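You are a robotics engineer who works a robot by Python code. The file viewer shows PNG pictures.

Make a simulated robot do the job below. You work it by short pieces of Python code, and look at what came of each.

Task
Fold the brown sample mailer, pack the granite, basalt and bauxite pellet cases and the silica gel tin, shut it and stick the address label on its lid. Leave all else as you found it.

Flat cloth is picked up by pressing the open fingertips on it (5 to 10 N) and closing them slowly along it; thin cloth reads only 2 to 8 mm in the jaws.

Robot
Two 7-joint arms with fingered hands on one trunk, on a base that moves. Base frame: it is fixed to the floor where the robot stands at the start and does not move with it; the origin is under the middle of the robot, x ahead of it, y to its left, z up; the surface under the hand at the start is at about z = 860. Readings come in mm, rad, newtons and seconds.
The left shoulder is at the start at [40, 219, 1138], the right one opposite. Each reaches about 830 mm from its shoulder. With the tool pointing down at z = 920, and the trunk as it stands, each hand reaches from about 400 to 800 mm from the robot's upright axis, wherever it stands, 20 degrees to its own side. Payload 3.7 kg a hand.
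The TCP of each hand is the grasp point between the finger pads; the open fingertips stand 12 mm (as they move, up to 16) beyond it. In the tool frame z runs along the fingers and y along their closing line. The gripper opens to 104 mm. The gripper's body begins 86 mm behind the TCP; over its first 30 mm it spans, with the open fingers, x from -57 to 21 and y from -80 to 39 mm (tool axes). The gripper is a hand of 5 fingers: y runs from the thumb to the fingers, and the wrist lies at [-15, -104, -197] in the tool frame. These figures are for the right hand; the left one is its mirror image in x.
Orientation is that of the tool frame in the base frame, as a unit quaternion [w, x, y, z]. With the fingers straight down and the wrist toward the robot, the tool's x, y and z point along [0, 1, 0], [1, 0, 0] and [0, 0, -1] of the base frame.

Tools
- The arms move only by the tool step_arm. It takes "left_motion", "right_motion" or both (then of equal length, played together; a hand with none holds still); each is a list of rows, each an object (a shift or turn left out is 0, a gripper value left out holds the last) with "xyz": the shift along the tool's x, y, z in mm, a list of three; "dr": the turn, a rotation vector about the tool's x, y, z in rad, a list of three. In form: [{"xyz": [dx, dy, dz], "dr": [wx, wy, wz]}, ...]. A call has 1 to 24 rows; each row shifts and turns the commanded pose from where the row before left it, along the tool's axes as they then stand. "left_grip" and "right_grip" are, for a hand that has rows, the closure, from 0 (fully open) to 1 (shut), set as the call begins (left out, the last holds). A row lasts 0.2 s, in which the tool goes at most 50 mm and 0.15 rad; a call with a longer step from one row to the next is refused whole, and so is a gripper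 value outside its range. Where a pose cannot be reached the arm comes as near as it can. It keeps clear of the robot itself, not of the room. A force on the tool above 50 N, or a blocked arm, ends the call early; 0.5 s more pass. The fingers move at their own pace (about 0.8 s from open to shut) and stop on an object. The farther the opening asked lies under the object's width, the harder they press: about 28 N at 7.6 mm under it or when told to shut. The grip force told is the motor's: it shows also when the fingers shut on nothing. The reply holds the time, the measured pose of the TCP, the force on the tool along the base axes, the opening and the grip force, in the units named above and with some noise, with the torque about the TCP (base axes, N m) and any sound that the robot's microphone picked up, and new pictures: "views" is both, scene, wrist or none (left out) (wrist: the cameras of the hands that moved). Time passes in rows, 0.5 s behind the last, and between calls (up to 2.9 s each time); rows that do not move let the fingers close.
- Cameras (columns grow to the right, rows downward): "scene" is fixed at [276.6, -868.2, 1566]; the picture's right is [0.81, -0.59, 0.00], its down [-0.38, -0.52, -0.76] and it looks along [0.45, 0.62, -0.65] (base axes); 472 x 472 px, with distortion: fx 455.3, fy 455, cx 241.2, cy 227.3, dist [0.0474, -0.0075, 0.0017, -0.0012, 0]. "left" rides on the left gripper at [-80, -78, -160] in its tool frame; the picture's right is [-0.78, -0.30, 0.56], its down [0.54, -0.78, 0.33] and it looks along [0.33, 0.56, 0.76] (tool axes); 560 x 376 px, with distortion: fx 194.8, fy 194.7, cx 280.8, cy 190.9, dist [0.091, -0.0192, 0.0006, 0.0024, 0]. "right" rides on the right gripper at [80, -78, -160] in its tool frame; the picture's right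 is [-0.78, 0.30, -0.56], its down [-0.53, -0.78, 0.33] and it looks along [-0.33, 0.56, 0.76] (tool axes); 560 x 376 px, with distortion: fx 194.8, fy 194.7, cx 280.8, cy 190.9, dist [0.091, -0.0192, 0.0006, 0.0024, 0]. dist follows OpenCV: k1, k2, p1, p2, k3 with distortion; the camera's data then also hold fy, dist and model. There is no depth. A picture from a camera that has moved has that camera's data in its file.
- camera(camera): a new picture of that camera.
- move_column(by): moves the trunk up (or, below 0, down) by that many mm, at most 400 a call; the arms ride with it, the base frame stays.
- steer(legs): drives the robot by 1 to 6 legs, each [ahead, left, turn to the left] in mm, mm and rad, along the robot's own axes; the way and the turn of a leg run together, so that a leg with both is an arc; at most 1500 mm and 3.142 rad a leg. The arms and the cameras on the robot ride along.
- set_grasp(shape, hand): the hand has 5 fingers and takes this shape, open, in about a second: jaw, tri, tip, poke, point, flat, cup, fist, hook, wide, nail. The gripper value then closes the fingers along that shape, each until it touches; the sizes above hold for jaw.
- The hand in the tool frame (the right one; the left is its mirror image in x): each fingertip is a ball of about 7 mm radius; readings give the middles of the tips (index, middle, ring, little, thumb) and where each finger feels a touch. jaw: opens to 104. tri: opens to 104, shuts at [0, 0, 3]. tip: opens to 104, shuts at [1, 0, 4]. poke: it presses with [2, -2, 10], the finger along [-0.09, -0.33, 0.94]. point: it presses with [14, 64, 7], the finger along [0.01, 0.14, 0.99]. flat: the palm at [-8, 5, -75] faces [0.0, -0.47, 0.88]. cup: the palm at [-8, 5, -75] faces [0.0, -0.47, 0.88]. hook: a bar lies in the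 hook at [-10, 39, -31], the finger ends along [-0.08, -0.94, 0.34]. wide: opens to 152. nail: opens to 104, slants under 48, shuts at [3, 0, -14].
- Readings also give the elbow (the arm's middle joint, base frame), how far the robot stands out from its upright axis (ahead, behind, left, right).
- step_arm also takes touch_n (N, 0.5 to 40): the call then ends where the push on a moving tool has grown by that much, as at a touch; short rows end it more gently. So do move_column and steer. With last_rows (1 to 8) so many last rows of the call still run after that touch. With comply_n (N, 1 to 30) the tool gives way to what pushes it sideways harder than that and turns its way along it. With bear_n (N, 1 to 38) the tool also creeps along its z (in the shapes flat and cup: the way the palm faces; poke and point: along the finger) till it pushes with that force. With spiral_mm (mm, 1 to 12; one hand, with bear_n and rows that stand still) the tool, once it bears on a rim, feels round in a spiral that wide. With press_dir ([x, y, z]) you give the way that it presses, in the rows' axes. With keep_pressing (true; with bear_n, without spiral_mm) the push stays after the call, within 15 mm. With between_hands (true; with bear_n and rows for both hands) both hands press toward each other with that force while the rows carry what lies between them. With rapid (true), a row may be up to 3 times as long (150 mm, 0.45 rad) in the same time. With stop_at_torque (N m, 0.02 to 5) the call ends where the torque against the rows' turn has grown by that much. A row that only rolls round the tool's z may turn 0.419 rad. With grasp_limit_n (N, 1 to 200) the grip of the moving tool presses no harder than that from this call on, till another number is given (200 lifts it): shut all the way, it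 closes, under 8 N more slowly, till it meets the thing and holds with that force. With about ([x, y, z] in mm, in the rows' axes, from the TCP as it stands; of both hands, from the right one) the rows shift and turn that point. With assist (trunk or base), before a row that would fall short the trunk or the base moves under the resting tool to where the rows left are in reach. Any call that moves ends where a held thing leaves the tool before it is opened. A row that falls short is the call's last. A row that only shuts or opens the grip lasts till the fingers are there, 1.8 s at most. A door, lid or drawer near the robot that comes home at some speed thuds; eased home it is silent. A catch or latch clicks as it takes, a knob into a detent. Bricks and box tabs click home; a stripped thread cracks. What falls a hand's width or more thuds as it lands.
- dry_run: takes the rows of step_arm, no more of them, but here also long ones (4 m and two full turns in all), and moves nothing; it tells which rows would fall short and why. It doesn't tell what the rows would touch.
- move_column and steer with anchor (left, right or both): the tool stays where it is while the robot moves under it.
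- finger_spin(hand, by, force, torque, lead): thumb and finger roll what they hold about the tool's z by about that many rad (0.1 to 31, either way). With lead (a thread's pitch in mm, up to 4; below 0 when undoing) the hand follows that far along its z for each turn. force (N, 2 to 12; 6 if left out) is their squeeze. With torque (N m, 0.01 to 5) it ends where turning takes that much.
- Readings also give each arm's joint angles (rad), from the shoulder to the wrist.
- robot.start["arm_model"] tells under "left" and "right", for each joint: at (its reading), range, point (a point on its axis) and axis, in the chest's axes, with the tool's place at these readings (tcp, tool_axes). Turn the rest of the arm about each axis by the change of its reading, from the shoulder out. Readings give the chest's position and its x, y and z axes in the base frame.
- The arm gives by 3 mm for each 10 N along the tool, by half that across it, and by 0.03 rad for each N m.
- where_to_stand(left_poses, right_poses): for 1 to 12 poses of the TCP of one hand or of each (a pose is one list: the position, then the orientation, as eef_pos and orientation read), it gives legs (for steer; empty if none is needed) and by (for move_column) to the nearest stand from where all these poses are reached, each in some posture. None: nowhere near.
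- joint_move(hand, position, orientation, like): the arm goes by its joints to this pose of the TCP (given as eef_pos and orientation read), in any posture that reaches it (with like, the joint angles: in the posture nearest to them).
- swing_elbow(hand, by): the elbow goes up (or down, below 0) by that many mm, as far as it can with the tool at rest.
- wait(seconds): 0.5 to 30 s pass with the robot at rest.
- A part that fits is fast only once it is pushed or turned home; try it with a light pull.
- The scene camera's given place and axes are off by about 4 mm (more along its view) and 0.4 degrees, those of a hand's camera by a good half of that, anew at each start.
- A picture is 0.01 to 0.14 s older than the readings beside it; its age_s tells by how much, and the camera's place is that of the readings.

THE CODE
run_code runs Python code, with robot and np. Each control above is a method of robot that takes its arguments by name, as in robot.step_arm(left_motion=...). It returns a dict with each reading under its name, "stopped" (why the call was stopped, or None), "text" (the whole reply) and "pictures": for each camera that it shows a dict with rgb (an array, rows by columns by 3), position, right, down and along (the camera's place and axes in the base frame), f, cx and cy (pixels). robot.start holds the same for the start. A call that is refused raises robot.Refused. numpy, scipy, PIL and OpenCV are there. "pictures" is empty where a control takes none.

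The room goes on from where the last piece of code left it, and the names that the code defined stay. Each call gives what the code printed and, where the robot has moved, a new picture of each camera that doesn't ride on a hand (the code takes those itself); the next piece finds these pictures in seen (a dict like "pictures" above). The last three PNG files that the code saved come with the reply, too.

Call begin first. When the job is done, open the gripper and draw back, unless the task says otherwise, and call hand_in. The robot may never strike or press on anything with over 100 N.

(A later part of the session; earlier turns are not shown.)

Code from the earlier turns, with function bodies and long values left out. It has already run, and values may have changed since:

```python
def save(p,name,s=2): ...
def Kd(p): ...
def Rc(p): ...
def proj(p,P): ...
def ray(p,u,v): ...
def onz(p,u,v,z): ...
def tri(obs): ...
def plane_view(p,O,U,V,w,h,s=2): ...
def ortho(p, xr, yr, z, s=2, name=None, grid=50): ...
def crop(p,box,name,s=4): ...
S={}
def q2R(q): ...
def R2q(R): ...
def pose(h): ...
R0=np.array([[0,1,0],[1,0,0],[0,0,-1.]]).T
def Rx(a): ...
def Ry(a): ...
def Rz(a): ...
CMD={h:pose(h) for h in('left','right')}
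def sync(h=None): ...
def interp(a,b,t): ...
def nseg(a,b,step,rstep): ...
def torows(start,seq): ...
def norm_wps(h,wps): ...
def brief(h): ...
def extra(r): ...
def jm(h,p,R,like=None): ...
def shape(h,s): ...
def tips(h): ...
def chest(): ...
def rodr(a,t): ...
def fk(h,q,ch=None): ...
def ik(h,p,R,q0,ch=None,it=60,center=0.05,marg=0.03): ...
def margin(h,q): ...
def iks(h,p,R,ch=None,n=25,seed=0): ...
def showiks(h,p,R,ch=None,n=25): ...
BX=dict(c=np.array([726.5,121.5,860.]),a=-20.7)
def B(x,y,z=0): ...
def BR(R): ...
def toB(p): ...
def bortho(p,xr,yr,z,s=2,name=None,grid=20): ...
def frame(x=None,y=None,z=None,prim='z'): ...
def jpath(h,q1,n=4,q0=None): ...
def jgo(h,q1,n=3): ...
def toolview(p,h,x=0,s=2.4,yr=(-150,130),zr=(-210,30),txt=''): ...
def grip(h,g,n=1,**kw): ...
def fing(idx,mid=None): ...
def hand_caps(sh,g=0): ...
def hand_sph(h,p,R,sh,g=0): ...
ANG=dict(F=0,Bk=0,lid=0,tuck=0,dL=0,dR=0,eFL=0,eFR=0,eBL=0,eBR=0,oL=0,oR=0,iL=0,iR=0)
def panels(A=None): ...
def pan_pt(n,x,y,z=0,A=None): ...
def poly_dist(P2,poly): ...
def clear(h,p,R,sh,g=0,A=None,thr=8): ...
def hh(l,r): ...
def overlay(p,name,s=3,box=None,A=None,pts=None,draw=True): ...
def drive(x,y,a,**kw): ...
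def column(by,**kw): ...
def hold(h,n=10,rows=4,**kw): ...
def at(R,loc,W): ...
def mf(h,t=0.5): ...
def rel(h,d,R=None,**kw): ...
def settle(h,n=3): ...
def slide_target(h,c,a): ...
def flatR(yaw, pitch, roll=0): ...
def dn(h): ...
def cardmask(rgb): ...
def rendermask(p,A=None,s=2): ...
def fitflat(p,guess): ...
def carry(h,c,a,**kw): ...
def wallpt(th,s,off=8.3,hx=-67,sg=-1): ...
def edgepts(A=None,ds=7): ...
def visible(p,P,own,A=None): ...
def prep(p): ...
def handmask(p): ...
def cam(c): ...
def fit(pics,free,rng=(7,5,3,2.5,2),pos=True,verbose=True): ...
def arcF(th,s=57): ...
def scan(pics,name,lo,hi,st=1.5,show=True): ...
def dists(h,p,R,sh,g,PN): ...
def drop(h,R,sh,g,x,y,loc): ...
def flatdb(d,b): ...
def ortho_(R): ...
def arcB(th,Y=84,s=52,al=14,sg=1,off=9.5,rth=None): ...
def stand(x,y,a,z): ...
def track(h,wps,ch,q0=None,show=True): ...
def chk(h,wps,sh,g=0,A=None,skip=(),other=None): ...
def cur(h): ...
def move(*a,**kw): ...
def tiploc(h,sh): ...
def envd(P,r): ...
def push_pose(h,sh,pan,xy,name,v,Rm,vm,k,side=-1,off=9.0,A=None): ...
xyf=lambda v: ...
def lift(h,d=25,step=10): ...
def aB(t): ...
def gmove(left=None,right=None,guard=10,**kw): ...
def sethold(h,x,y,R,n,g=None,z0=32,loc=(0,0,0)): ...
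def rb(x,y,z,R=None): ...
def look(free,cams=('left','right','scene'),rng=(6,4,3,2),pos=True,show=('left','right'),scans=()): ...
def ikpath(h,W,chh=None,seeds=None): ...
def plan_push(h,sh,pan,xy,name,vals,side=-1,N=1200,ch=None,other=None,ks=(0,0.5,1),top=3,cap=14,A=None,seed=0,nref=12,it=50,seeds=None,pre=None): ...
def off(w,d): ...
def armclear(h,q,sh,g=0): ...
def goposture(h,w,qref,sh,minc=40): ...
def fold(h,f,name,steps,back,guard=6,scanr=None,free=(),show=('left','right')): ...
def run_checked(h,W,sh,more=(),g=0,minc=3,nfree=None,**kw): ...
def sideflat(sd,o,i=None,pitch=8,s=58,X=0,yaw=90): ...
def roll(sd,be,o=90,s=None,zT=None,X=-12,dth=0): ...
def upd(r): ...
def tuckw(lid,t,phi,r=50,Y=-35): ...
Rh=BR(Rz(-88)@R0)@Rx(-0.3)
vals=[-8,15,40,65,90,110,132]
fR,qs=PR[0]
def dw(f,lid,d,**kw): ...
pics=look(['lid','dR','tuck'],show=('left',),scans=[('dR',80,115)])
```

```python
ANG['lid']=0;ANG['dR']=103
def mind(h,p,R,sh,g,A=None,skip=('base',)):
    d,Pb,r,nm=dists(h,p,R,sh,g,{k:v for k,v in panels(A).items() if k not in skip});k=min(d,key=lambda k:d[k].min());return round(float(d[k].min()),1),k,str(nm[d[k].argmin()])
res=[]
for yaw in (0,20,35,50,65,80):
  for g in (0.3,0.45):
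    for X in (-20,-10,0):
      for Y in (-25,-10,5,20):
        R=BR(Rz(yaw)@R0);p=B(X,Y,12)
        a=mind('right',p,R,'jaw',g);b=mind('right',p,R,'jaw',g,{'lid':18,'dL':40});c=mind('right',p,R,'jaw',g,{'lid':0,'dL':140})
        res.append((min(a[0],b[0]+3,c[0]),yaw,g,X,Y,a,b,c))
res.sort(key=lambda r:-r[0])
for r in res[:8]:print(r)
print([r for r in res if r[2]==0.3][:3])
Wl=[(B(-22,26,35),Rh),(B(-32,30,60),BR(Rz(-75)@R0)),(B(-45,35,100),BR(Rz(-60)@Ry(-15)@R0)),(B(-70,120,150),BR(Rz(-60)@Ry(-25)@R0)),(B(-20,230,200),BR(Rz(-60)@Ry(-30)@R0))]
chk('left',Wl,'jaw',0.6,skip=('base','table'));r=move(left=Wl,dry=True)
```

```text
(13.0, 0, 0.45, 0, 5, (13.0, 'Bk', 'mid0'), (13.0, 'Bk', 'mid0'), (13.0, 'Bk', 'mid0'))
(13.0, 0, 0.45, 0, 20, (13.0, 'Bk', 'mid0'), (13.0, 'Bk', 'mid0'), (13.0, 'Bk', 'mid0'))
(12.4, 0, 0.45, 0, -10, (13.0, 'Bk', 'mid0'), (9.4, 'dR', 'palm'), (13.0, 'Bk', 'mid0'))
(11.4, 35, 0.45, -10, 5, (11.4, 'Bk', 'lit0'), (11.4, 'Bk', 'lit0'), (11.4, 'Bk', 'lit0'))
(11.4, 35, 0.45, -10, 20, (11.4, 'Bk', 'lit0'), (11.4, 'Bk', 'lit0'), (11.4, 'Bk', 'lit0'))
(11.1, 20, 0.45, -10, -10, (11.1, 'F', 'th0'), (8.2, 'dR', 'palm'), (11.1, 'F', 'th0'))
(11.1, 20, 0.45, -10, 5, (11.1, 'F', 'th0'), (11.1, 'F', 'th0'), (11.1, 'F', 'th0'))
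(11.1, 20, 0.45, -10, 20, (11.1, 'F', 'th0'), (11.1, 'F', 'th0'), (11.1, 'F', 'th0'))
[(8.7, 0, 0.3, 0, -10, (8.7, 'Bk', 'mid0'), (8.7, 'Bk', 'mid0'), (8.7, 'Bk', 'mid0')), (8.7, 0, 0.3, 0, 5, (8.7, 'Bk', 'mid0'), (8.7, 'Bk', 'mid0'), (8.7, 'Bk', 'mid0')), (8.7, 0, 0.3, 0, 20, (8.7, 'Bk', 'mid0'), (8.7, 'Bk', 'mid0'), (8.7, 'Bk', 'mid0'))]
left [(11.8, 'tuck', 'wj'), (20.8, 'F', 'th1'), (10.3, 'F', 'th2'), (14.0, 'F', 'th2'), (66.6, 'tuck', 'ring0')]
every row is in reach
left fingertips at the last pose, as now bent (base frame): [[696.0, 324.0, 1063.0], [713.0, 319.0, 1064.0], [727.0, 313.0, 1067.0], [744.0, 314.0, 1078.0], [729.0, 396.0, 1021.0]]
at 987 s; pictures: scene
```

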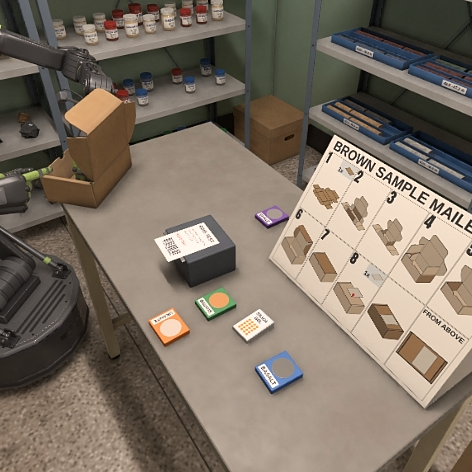

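```python
lift('left',12)
grip('left',0.7,3)
Wl=[(B(-22,26,35),Rh),(B(-32,30,60),BR(Rz(-75)@R0)),(B(-40,35,105),BR(Rz(-60)@Ry(-12)@R0)),(B(-65,110,160),BR(Rz(-60)@Ry(-25)@R0)),(B(-20,230,200),BR(Rz(-60)@Ry(-30)@R0))]
c=chk('left',Wl,'jaw',0.7,skip=('base','table'));assert c>6
gmove(left=Wl[:4],guard=3,step=10)
move(left=Wl[4:],step=25,quiet=True);settle('left',2)
pics=look(['lid','dR','tuck','F','Bk'],show=('left','right'))
```

```text
!! off left [ -0.4   1.1 -18.4]
left [(11.2, 'tuck', 'wj'), (21.8, 'F', 'th1'), (17.8, 'F', 'th2'), (24.6, 'F', 'th2'), (57.9, 'tuck', 'ring0')]
fit {'x': '551.1±0.2', 'y': '198.0±0.2', 'a': '-50.3±0.1', 'lid': '-0.9±0.5', 'dR': '99.8±0.9', 'tuck': '68.1±0.4', 'F': '87.2±0.3', 'Bk': '85.0±0.3'} n [616, 447, 419] mad 0.53
at 1001 s; pictures: scene, l.png, r.png
```

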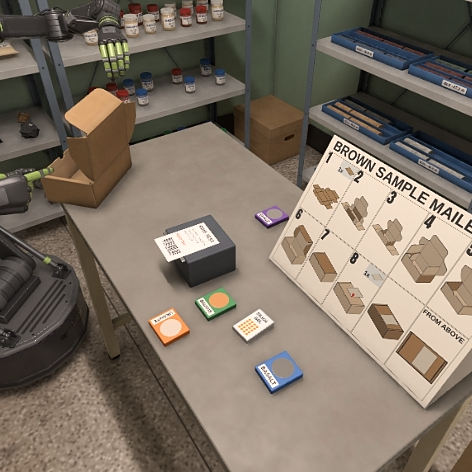

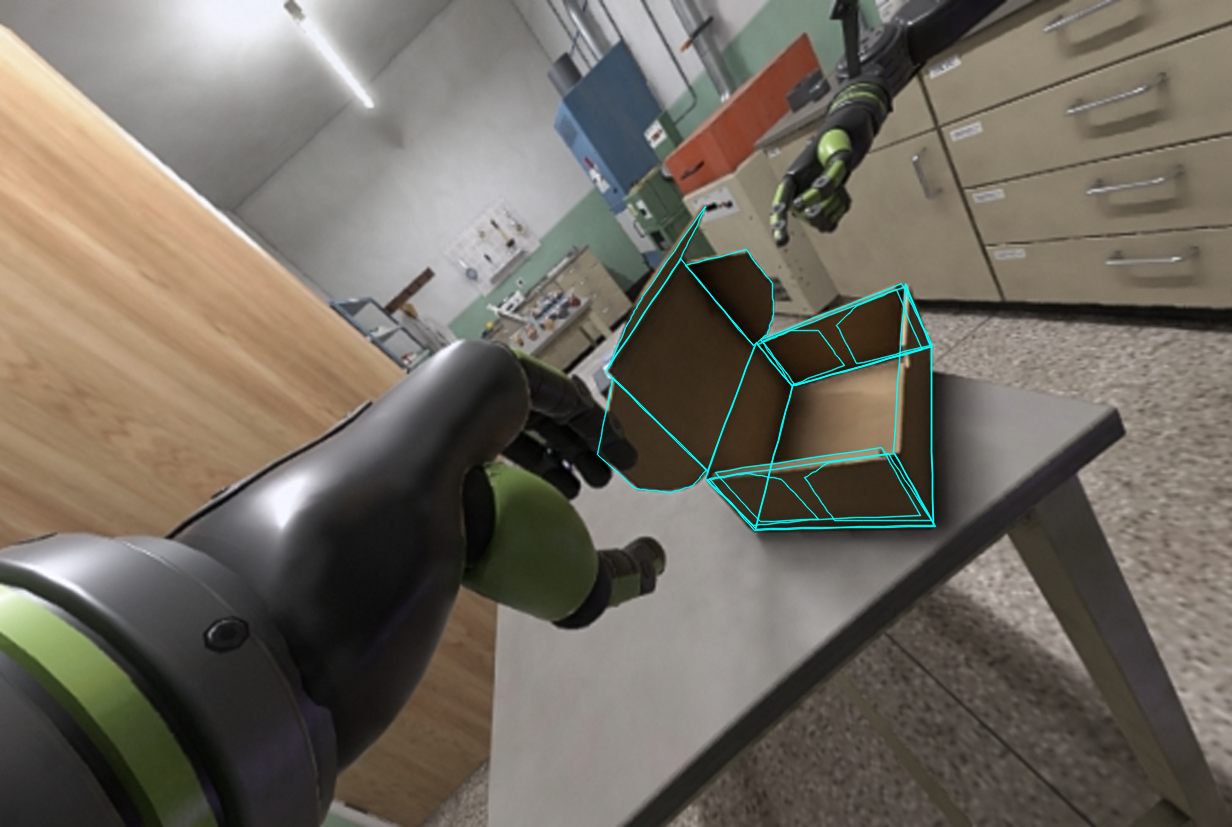

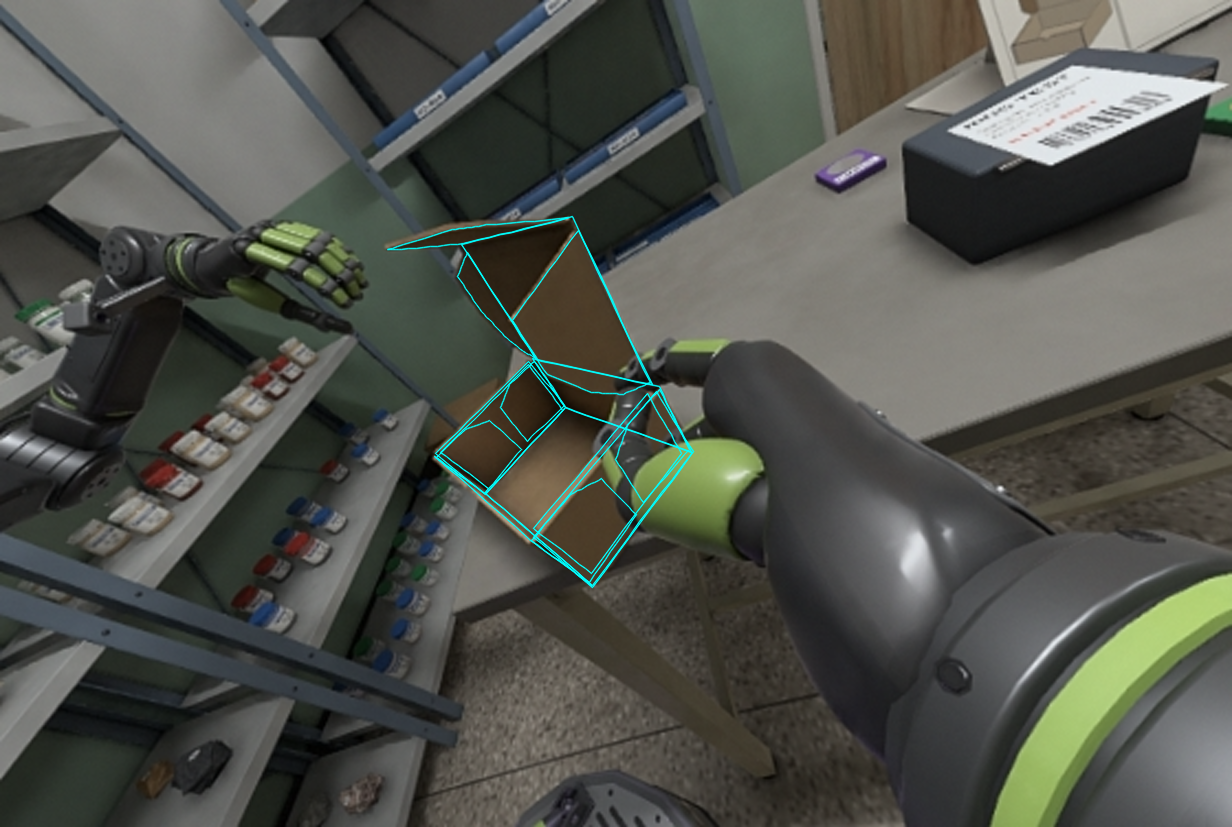

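```python
def mir(w):
    M=np.diag([1,-1,1.]);Q=Rz(BX['a']);return (B(*(M@toB(w[0]))),Q@M@Q.T@w[1]@np.diag([-1,1,1.]))
def fL(v,**kw):
    d0=ANG['dR'];w=mir(fR(v,**kw));return w
move(right=[off(CMD['right'],[-30,-60,20])],step=20,quiet=True)
shape('right','jaw')
Rhr=BR(Rz(20)@R0)@Rx(-0.3)
W=[(B(-70,-130,165),BR(Rz(45)@Ry(-20)@R0)),(B(-55,-10,125),BR(Rz(25)@Ry(-15)@R0)),(B(-22,10,98),BR(Rz(20)@Ry(-6)@R0)),(B(-10,10,60),Rhr),(B(-8,10,32),Rhr)]
c=chk('right',W,'jaw',0.65,other=cur('left'));r=move(right=W,dry=True)
w0=fL(-8,off=12)
print(ikpath('left',[w0]+[fL(v) for v in vals[1:]],seeds=[np.array(S['left_joint angles'])])[0])
for lid,d in [(0,-8),(17,38),(14,66),(6,95),(-8,135)]:
    print(hh((*dw(fL,lid,d),'point',0),(B(-8,10,12),Rhr,'jaw',0.45)),clear('left',*dw(fL,lid,d),'point',0,{'lid':lid,'dL':d}))
```

```text
['stops so far: 1, the hardest at 52 N'] [[5.7, 58.6, 2.8], [-11.3, 55.1, 4.2], [-28.4, 53.0, 1.6], [-44.6, 46.2, -13.9], [1.6, -57.1, 3.1]]
right [(63.6, 'dR', 'mid1'), (30.7, 'dR', 'lit1'), (19.9, 'F', 'th2'), (19.9, 'F', 'th1'), (16.5, 'F', 'th0')]
every row is in reach
right fingertips at the last pose, as now bent (base frame): [[607.0, 186.0, 892.0], [597.0, 172.0, 891.0], [587.0, 158.0, 894.0], [575.0, 148.0, 911.0], [502.0, 240.0, 892.0]]
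0.5033331686990312
(119, 'idx2', 'palm') {'dL': ('idx2', 1.0)}
(94, 'idx2', 'palm') {'dL': ('idx2', 1.0)}
(78, 'idx2', 'palm') {'dL': ('idx2', 1.0)}
(61, 'idx2', 'palm') {'dL': ('idx2', 1.0)}
(51, 'idx2', 'palm') {'dL': ('idx2', 1.0)}
at 1004 s; pictures: scene
```

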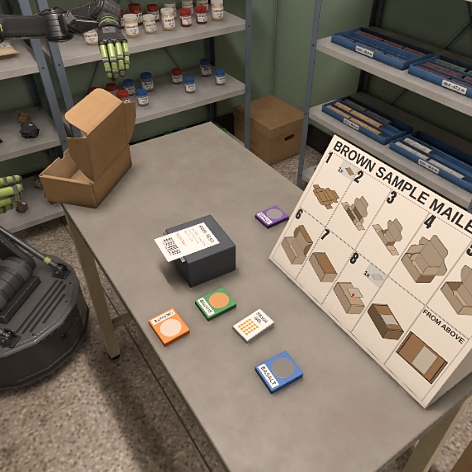

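```python
move(right=W[:2],step=20,rg=0.65,quiet=True); settle('right',2)
gmove(right=W[2:],guard=3,step=10)
grip('right',0.45,3)
sethold('right',-8,10,Rhr,32)
pics=look(['lid'],show=())
shape('left','point')
w0=fL(-8,off=12)
Wl=[off(w0,[10,90,20]),off(w0,[15,50,0]),off(w0,[10,0,0]),w0]
run_checked('left',Wl,'point',more=[fL(v) for v in vals[1:]],nfree=2)
print(brief('left'),toB(tips('left')[0]).round(1))
```

```text
STOP: stopped in row 9 (right hand): the force on the tool changed by as much as was asked; the commanded pose now lies on the row's line, as far along as the tool got
['right_touch: [[9.3, 38.3, 11.9], [-10.3, 33.9, 11.8], -, -, [1.8, -41.6, 11.0]]', "right joints allow a turn about the tool's z of: [2.269, -3.316]", 'stops so far: 1, the hardest at 52 N'] R p=[556.1 211.1 873.2] err=[0. 0. 0.] rerr=0.0 F=[-1.3, -1.5, 30.8] gap=57.7 gf=4.8 [-0.78, -1.33, 22.94]
[[24.0, 29.0, 8.0], [30.0, 14.0, 8.0], [36.0, -1.0, 11.0], [43.0, -15.0, 24.0], [-42.0, -3.0, 8.0]]
fit {'x': '550.5±0.1', 'y': '198.2±0.1', 'a': '-50.5±0.1', 'lid': '-1.2±0.2'} n [453, 207, 375] mad 0.57
['right_touch: [[8.8, 37.5, 11.5], [-10.6, 33.4, 11.2], -, -, [2.3, -42.4, 10.4]]', 'stops so far: 1, the hardest at 52 N'] [[-14.3, 66.0, -0.8], [10.0, -7.9, -53.0], [24.7, -11.2, -57.1], [37.7, -10.9, -60.3], [-19.1, 33.8, -28.1]]
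left [(44.3, 'dL', 'idx2'), (32.6, 'dL', 'idx2'), (10.8, 'dL', 'th2'), (5.0, 'dL', 'th2')]
every row is in reach
left fingertips at the last pose, as now bent (base frame): [[632.0, 207.0, 997.0], [653.0, 298.0, 994.0], [661.0, 305.0, 982.0], [669.0, 308.0, 972.0], [639.0, 246.0, 1012.0]]
L p=[718.1 269.4 974.6] err=[1.5 0.4 0.1] rerr=0.1 F=[0.2, 0.0, -0.1] gap=0.1 gf=0.1 [ 99.  133.6 129.1]
at 1029 s; pictures: scene
```

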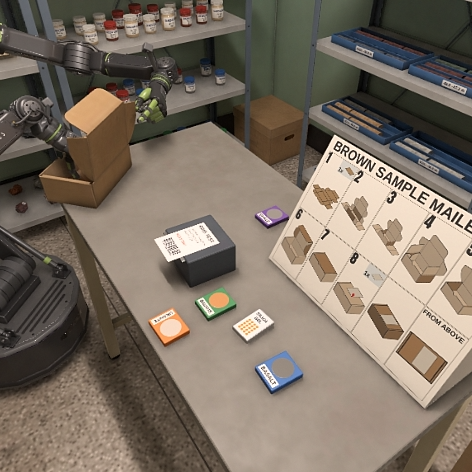

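```python
for lid,d in [(0,0),(6,12),(12,24),(17,38),(16,52),(14,66),(10,80),(6,95)]:
    gmove(left=[dw(fL,lid,d)],guard=7,step=5); print(lid,d,mf('left'))
ANG['dL']=92;ANG['lid']=6
pics=[cam(c) for c in('left','right','scene')]
scan(pics,'lid',-8,25);scan(pics,'dL',60,110)
pics=look(['lid','dL','tuck'],show=('left','right'))
```

```text
0 0 (array([ 0.46, -0.13,  0.41]), None)
6 12 (array([ 1.04, -0.67, -0.06]), [[-14.7, 59.3, 3.0], None, None, None, None])
12 24 (array([1.92, 0.7 , 0.12]), [[-14.5, 59.0, 3.5], None, None, None, None])
17 38 (array([2.36, 1.62, 1.01]), [[-15.0, 59.0, 4.0], None, None, None, None])
16 52 (array([1.44, 2.16, 0.64]), [[-15.6, 60.0, 5.3], None, None, None, None])
14 66 (array([0.67, 2.65, 0.86]), [[-17.0, 63.6, 4.8], None, None, None, None])
10 80 (array([ 1.05,  1.95, -0.95]), [[-17.6, 67.9, 4.2], None, None, None, None])
6 95 (array([ 0.19,  2.16, -0.53]), [[-19.1, 67.8, 4.6], None, None, None, None])
scan lid [(7.0, 40.4)]
scan dL [(100.5, 8.2), (91.5, 7.1), (69.0, 3.5)]
fit {'x': '548.6±0.1', 'y': '197.6±0.1', 'a': '-50.3±0.1', 'lid': '7.4±0.2', 'dL': '98.3±0.2', 'tuck': '65.7±0.3'} n [261, 197, 300] mad 0.71
at 1042 s; pictures: scene, l.png, r.png
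```

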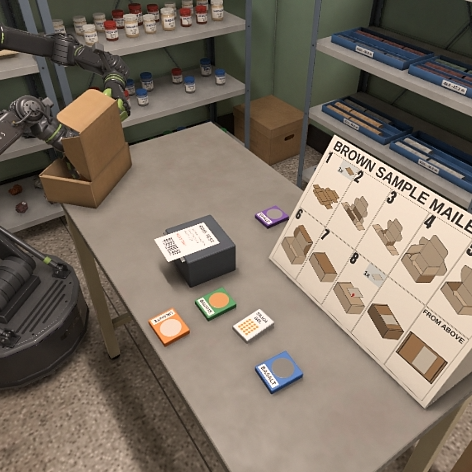

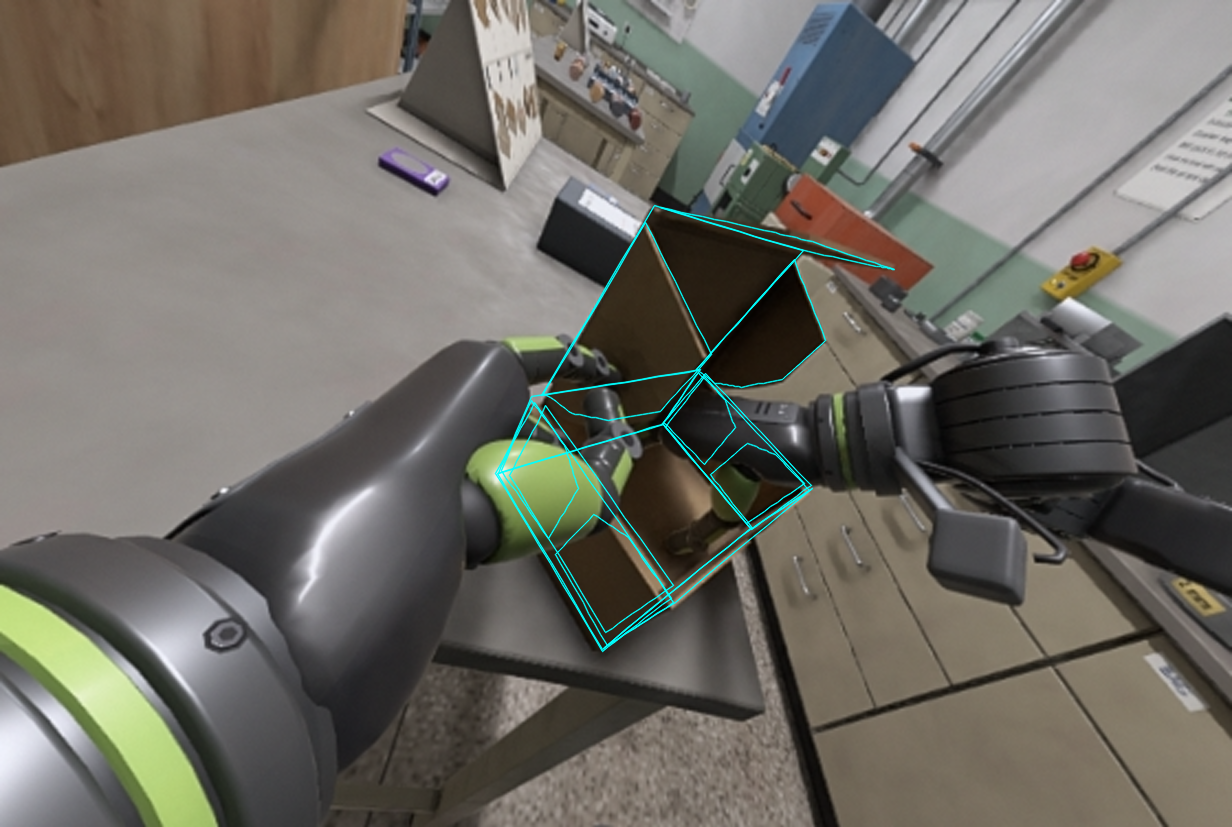

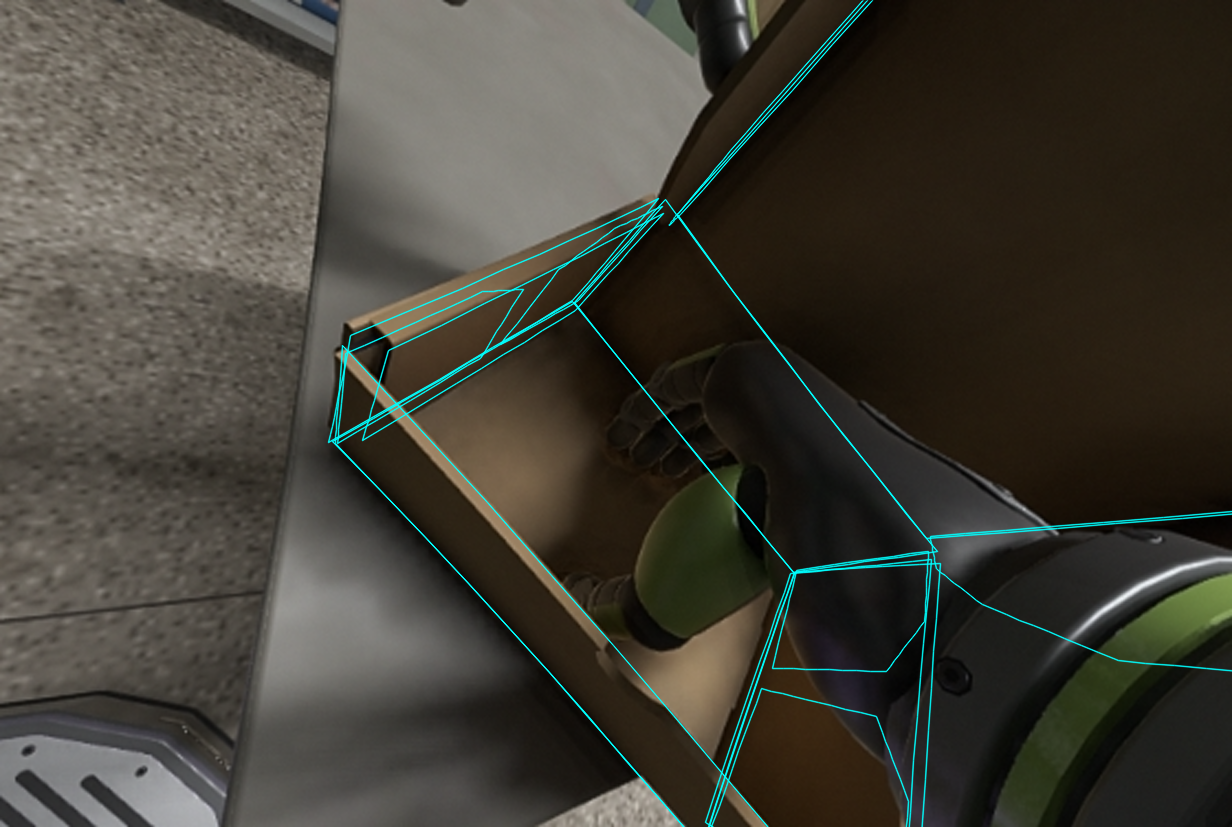

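```python
BX['c'][:2]=[550.5,197.8];BX['a']=-50.5
for lid,d in [(1,108),(-5,120),(-9,133)]:
    gmove(left=[dw(fL,lid,d)],guard=7,step=5); print(lid,d,mf('left'))
print(mf('left',1.0))
gmove(left=[dw(fL,-5,115),dw(fL,0,95),dw(fL,0,72)],guard=7,step=6); print(mf('left'))
ANG['dL']=97;ANG['lid']=0
pics=look(['lid','dL','dR','tuck'],show=('left','right'),scans=[('dL',75,115)])
```

```text
1 108 (array([-0.18,  1.9 , -0.88]), [[-18.9, 67.6, 4.7], None, None, None, None])
-5 120 (array([-1.48,  2.57, -0.46]), [[-19.0, 67.8, 4.9], None, None, None, None])
-9 133 (array([-1.59,  3.12,  0.29]), [[-9.2, 69.0, 5.1], None, None, None, None])
(array([-1.23,  2.99, -0.11]), [[-9.4, 71.0, 5.8], None, None, None, None])
(array([-0.04, -0.12,  0.09]), None)
scan dL [(97.5, 9.4), (79.5, 5.7)]
fit {'x': '549.9±0.1', 'y': '198.6±0.1', 'a': '-50.1±0.1', 'lid': '-1.2±0.1', 'dL': '98.3±0.2', 'dR': '102.5±1.5', 'tuck': '67.8±0.3'} n [275, 216, 304] mad 0.53
at 1052 s; pictures: scene, l.png, r.png
```

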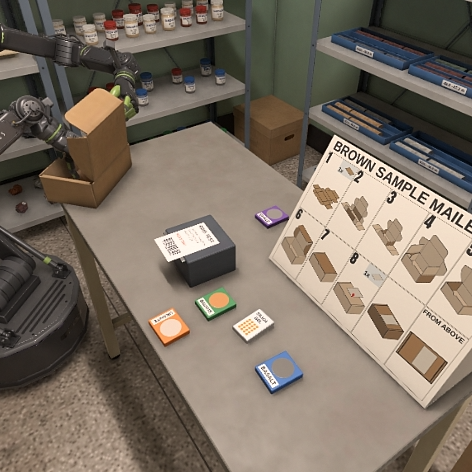

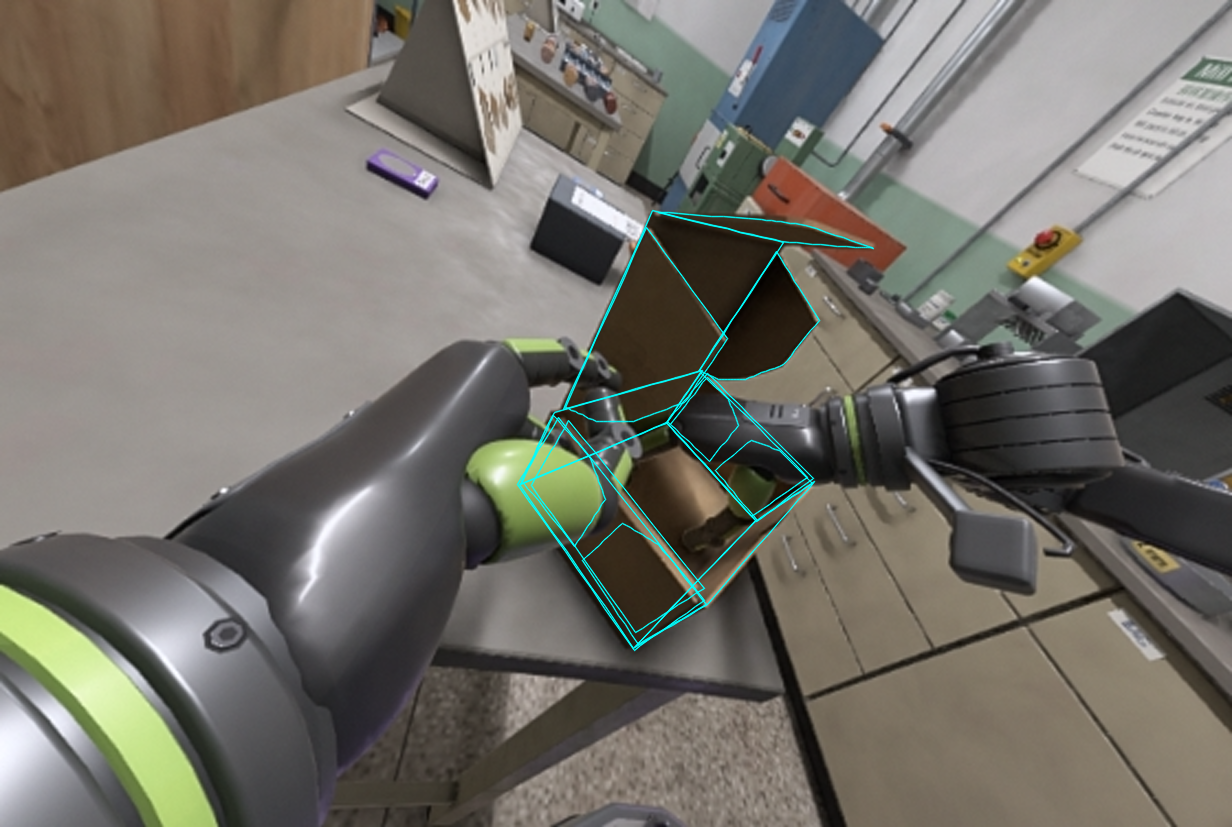

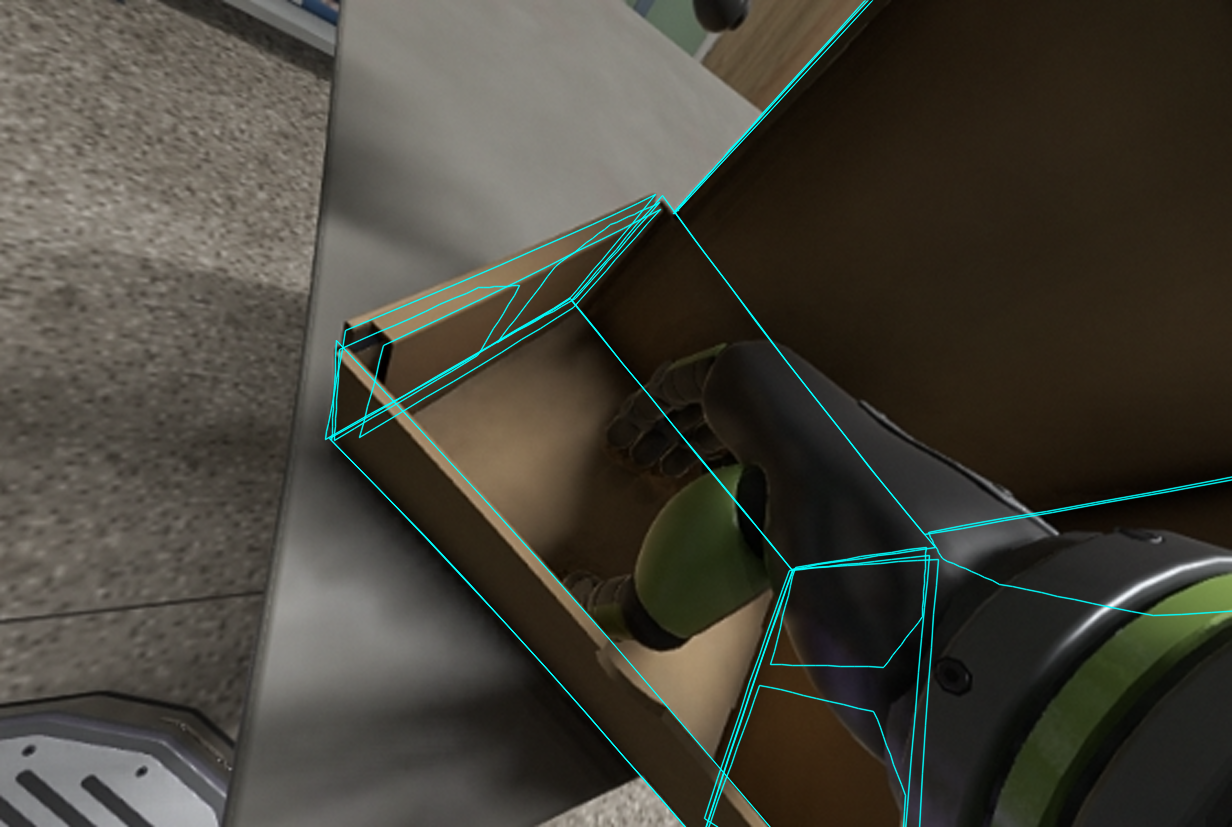

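```python
ANG['F']=86;ANG['Bk']=86
gmove(left=[off(CMD['left'],[0,60,10])],guard=4,step=12)
move(left=[off(CMD['left'],[-60,90,70])],step=25,quiet=True)
lift('right',12)
grip('right',0.68,3)
Rf=BR(Ry(-4)@R0)
W=[(B(-10,10,60),Rhr),(B(-22,10,98),BR(Rz(15)@Ry(-6)@R0)),(B(-70,12,102),Rf),(B(-70,12,44),Rf)]
c=chk('right',W,'jaw',0.68,other=cur('left'),skip=('base','table'))
Q=Rz(0);pe=np.array([570,50,861.8])+Q@np.array([-70,12,44.]);Re=Q@Ry(-4)@R0
r=move(right=W+[(pe,Re)],dry=True)
assert c>6
gmove(right=W[:3],guard=3,step=10)
pics=look(['F','lid'],show=())
gmove(right=[(B(-70,12,44),BR(Ry(-4)@R0))],guard=3)
r=grip('right',1,5,grasp_limit_n=14); print(mf('right'),S['right_finger_gap'],S['right_grasp_force'])
pics=look(['F','lid'],show=('right',))
```

```text
STOP: stopped in row 4 (right hand): the held thing left the tool; the commanded pose is now the measured one
right [(18.1, 'F', 'th0'), (22.0, 'F', 'th1'), (12.0, 'F', 'th2'), (11.1, 'F', 'lit2')]
every row is in reach
right fingertips at the last pose, as now bent (base frame): [[524.0, 68.0, 903.0], [525.0, 51.0, 903.0], [525.0, 35.0, 906.0], [526.0, 19.0, 920.0], [477.0, 62.0, 901.0]]
fit {'x': '550.2±0.1', 'y': '195.9±0.2', 'a': '-50.2±0.1', 'F': '84.7±0.3', 'lid': '-2.2±0.1'} n [412, 377, 421] mad 0.49
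(array([0.35, 0.19, 0.37]), [[6.2, 0.0, 4.1], [-10.0, -0.4, 2.7], [-27.0, -1.4, -0.6], [-42.1, -2.8, -12.3], [0.0, -2.7, 2.9]]) 0.0 14.2
fit {'x': '547.3±0.1', 'y': '196.2±0.2', 'a': '-53.2±0.1', 'F': '83.7±0.3', 'lid': '-2.0±0.2'} n [338, 266, 422] mad 0.53
at 1072 s; pictures: scene, r.png
```

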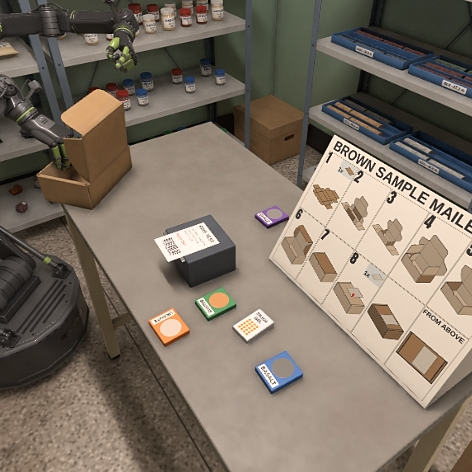

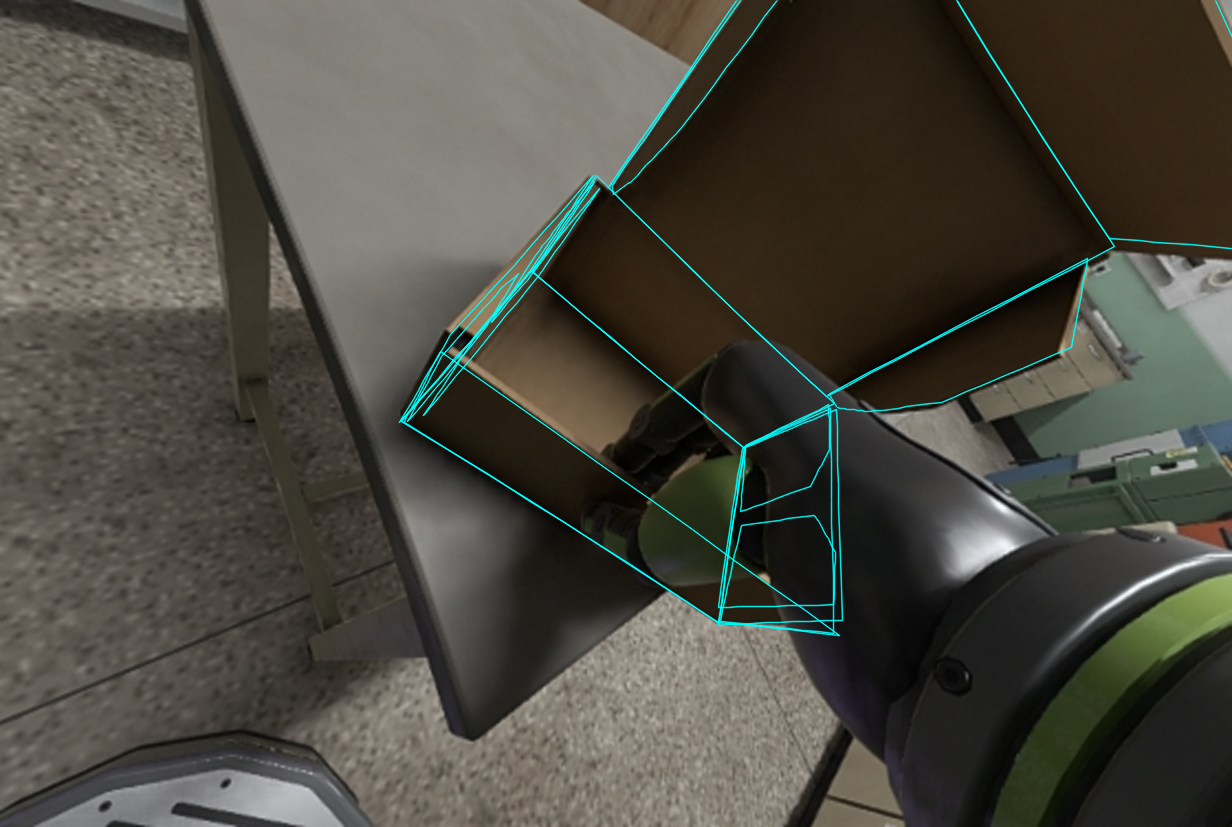

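```python
carry('right',(580,150),-35,step=10,rstep=0.05,quiet=True)
pics=look([],show=())
carry('right',(578,50),0,step=10,rstep=0.05,quiet=True)
pics=look([],show=('scene',))
print(mf('right'))
```

```text
fit {'x': '578.0±0.1', 'y': '148.3±0.2', 'a': '-39.1±0.1'} n [267, 252, 454] mad 0.53
fit {'x': '577.3±0.1', 'y': '48.9±0.1', 'a': '2.5±0.1'} n [316, 284, 469] mad 0.52
(array([0.78, 0.23, 2.39]), [[6.6, -0.1, 3.8], [-10.9, -1.1, 2.6], [-27.3, -1.2, -0.1], None, [0.2, -3.2, 2.3]])
at 1077 s; pictures: scene, s.png
```

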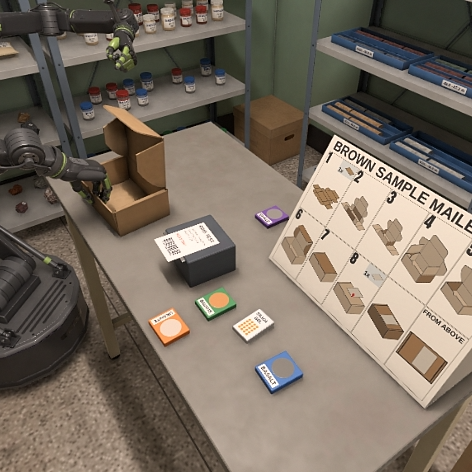

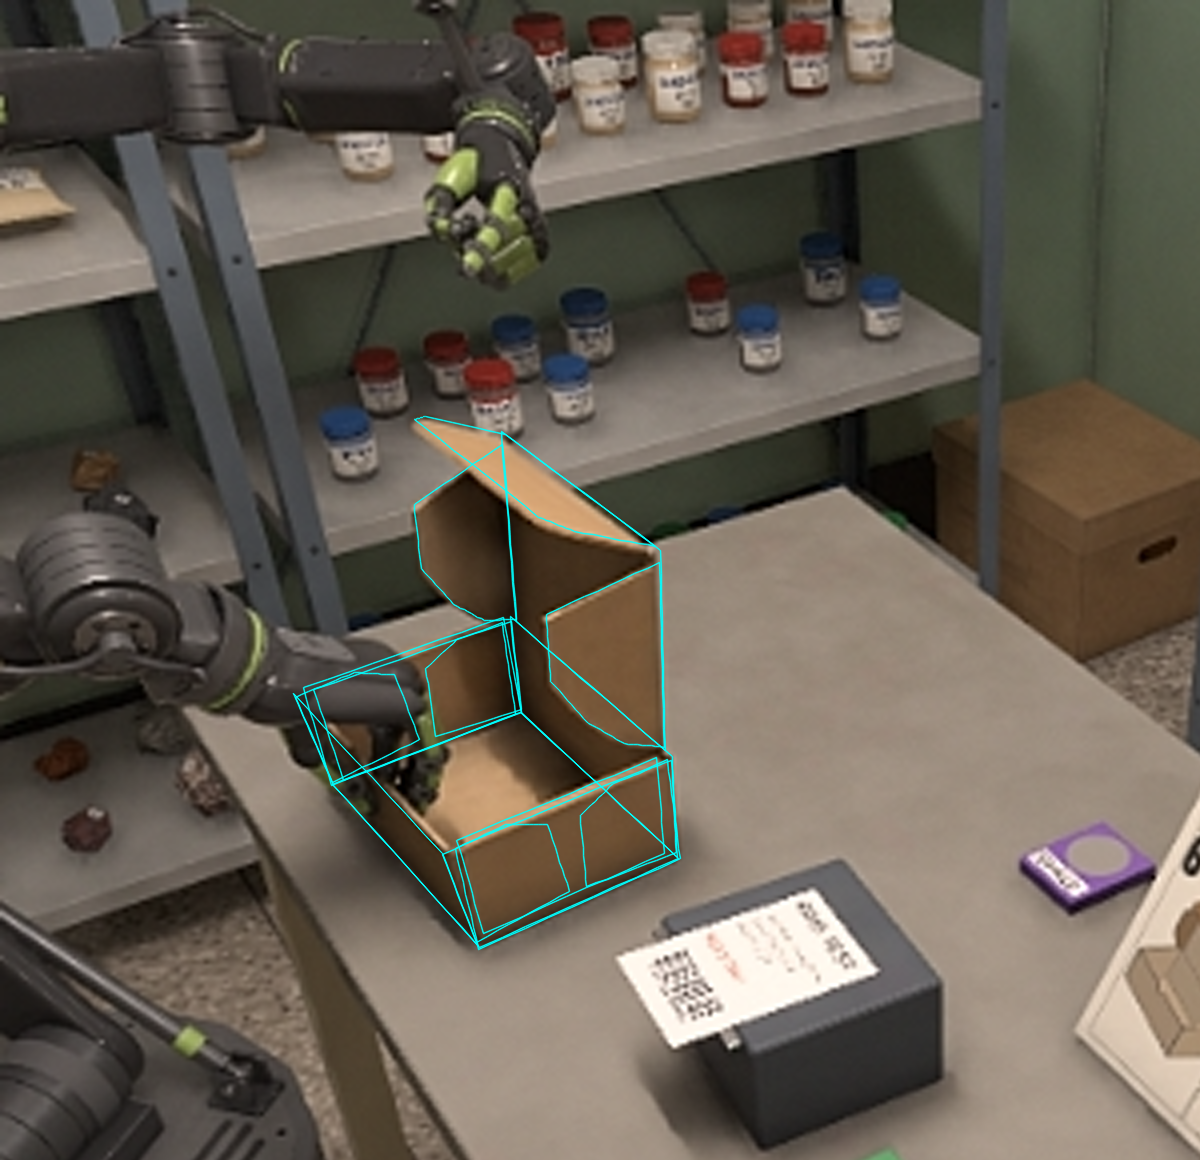

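```python
grip('right',0.65,4,grasp_limit_n=200)
gmove(right=[(CMD['right'][0]+[-3,0,70],None)],guard=3,step=12)
Wr=[(CMD['right'][0]+[-70,0,50],None),rb(350,-300,1080,Rz(35)@R0)]
c=chk('right',Wr,'jaw',0.65);r=move(right=Wr,dry=True);assert c>10 and 'every row' in r['text']
move(right=Wr,step=30,quiet=True)
shape('left','jaw')
Wl=[rb(350,320,1090,Rz(-45)@R0)]
c=chk('left',Wl,'jaw',0);r=move(left=Wl,dry=True);assert c>10 and 'every row' in r['text']
move(left=Wl,step=30,lg=0.6,quiet=True)
print(S['stands out'])
drive(70,420,-5)
drive(50,-150,0)
sync()
print(brief('left'),brief('right'))
```

```text
right [(40.1, 'F', 'idx2'), (94.4, 'F', 'mid2')]
every row is in reach
right fingertips at the last pose, as now bent (base frame): [[257.0, 111.0, 1076.0], [253.0, 95.0, 1076.0], [249.0, 78.0, 1080.0], [247.0, 63.0, 1092.0], [205.0, 119.0, 1077.0]]
['stops so far: 1, the hardest at 52 N'] [[-6.3, 58.8, 3.5], [10.8, 55.3, 4.5], [27.1, 49.7, 1.2], [43.0, 50.1, -14.9], [-1.1, -57.0, 1.5]]
left [(184.2, 'table', 'lit2')]
every row is in reach
left fingertips at the last pose, as now bent (base frame): [[693.0, 454.0, 1088.0], [710.0, 452.0, 1088.0], [727.0, 451.0, 1092.0], [742.0, 454.0, 1110.0], [709.0, 571.0, 1091.0]]
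[417.0, 350.0, 602.0, 603.0]
['stops so far: 1, the hardest at 52 N'] None [72.5, 418.2, -0.077] [74.1, 418.0, 1154.7]
['stops so far: 1, the hardest at 52 N'] None [50.0, -150.3, 0.001] [52.6, -151.8, 1155.8]
L p=[ 398.4  168.2 1091.5] err=[0. 0. 0.] rerr=0.0 F=[-0.2, -0.7, -0.2] gap=40.7 gf=0.1 R p=[ 399.4 -449.6 1080.3] err=[0. 0. 0.] rerr=0.0 F=[0.0, -0.6, 0.4] gap=35.3 gf=0.0
at 1096 s; pictures: scene
```

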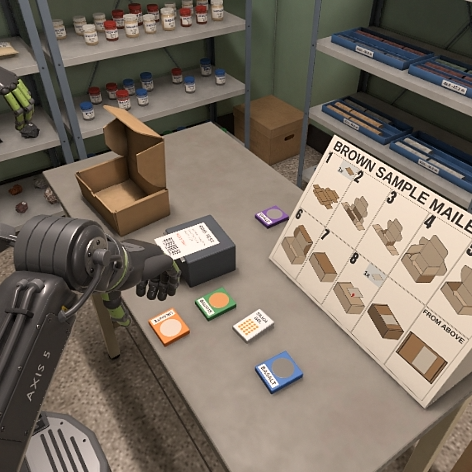

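```python
W=[(np.array([540,-590,990.]),Rz(10)@R0)]
r=move(right=W,dry=True); assert 'every row' in r['text']
move(right=W,step=30,quiet=True); settle('right',2)
shape('right','tri')
pA=cam('right'); save(pA,'r.png',2)
ortho(pA,(430,700),(-620,-280),874,3,'o.png',grid=50)
ps=cam('scene'); ortho(ps,(430,700),(-620,-280),874,3,'os.png',grid=50)
```

```text
every row is in reach
right fingertips at the last pose, as now bent (base frame): [[565.0, -579.0, 986.0], [568.0, -595.0, 986.0], [571.0, -612.0, 990.0], [576.0, -626.0, 1002.0], [514.0, -593.0, 987.0]]
['stops so far: 1, the hardest at 52 N'] [[9.2, 58.0, 3.1], [-9.6, 59.0, 4.2], [-25.5, -8.4, -50.9], [-37.2, -9.6, -57.3], [0.2, -59.3, 2.2]]
at 1100 s; pictures: scene, r.png, o.png, os.png
```

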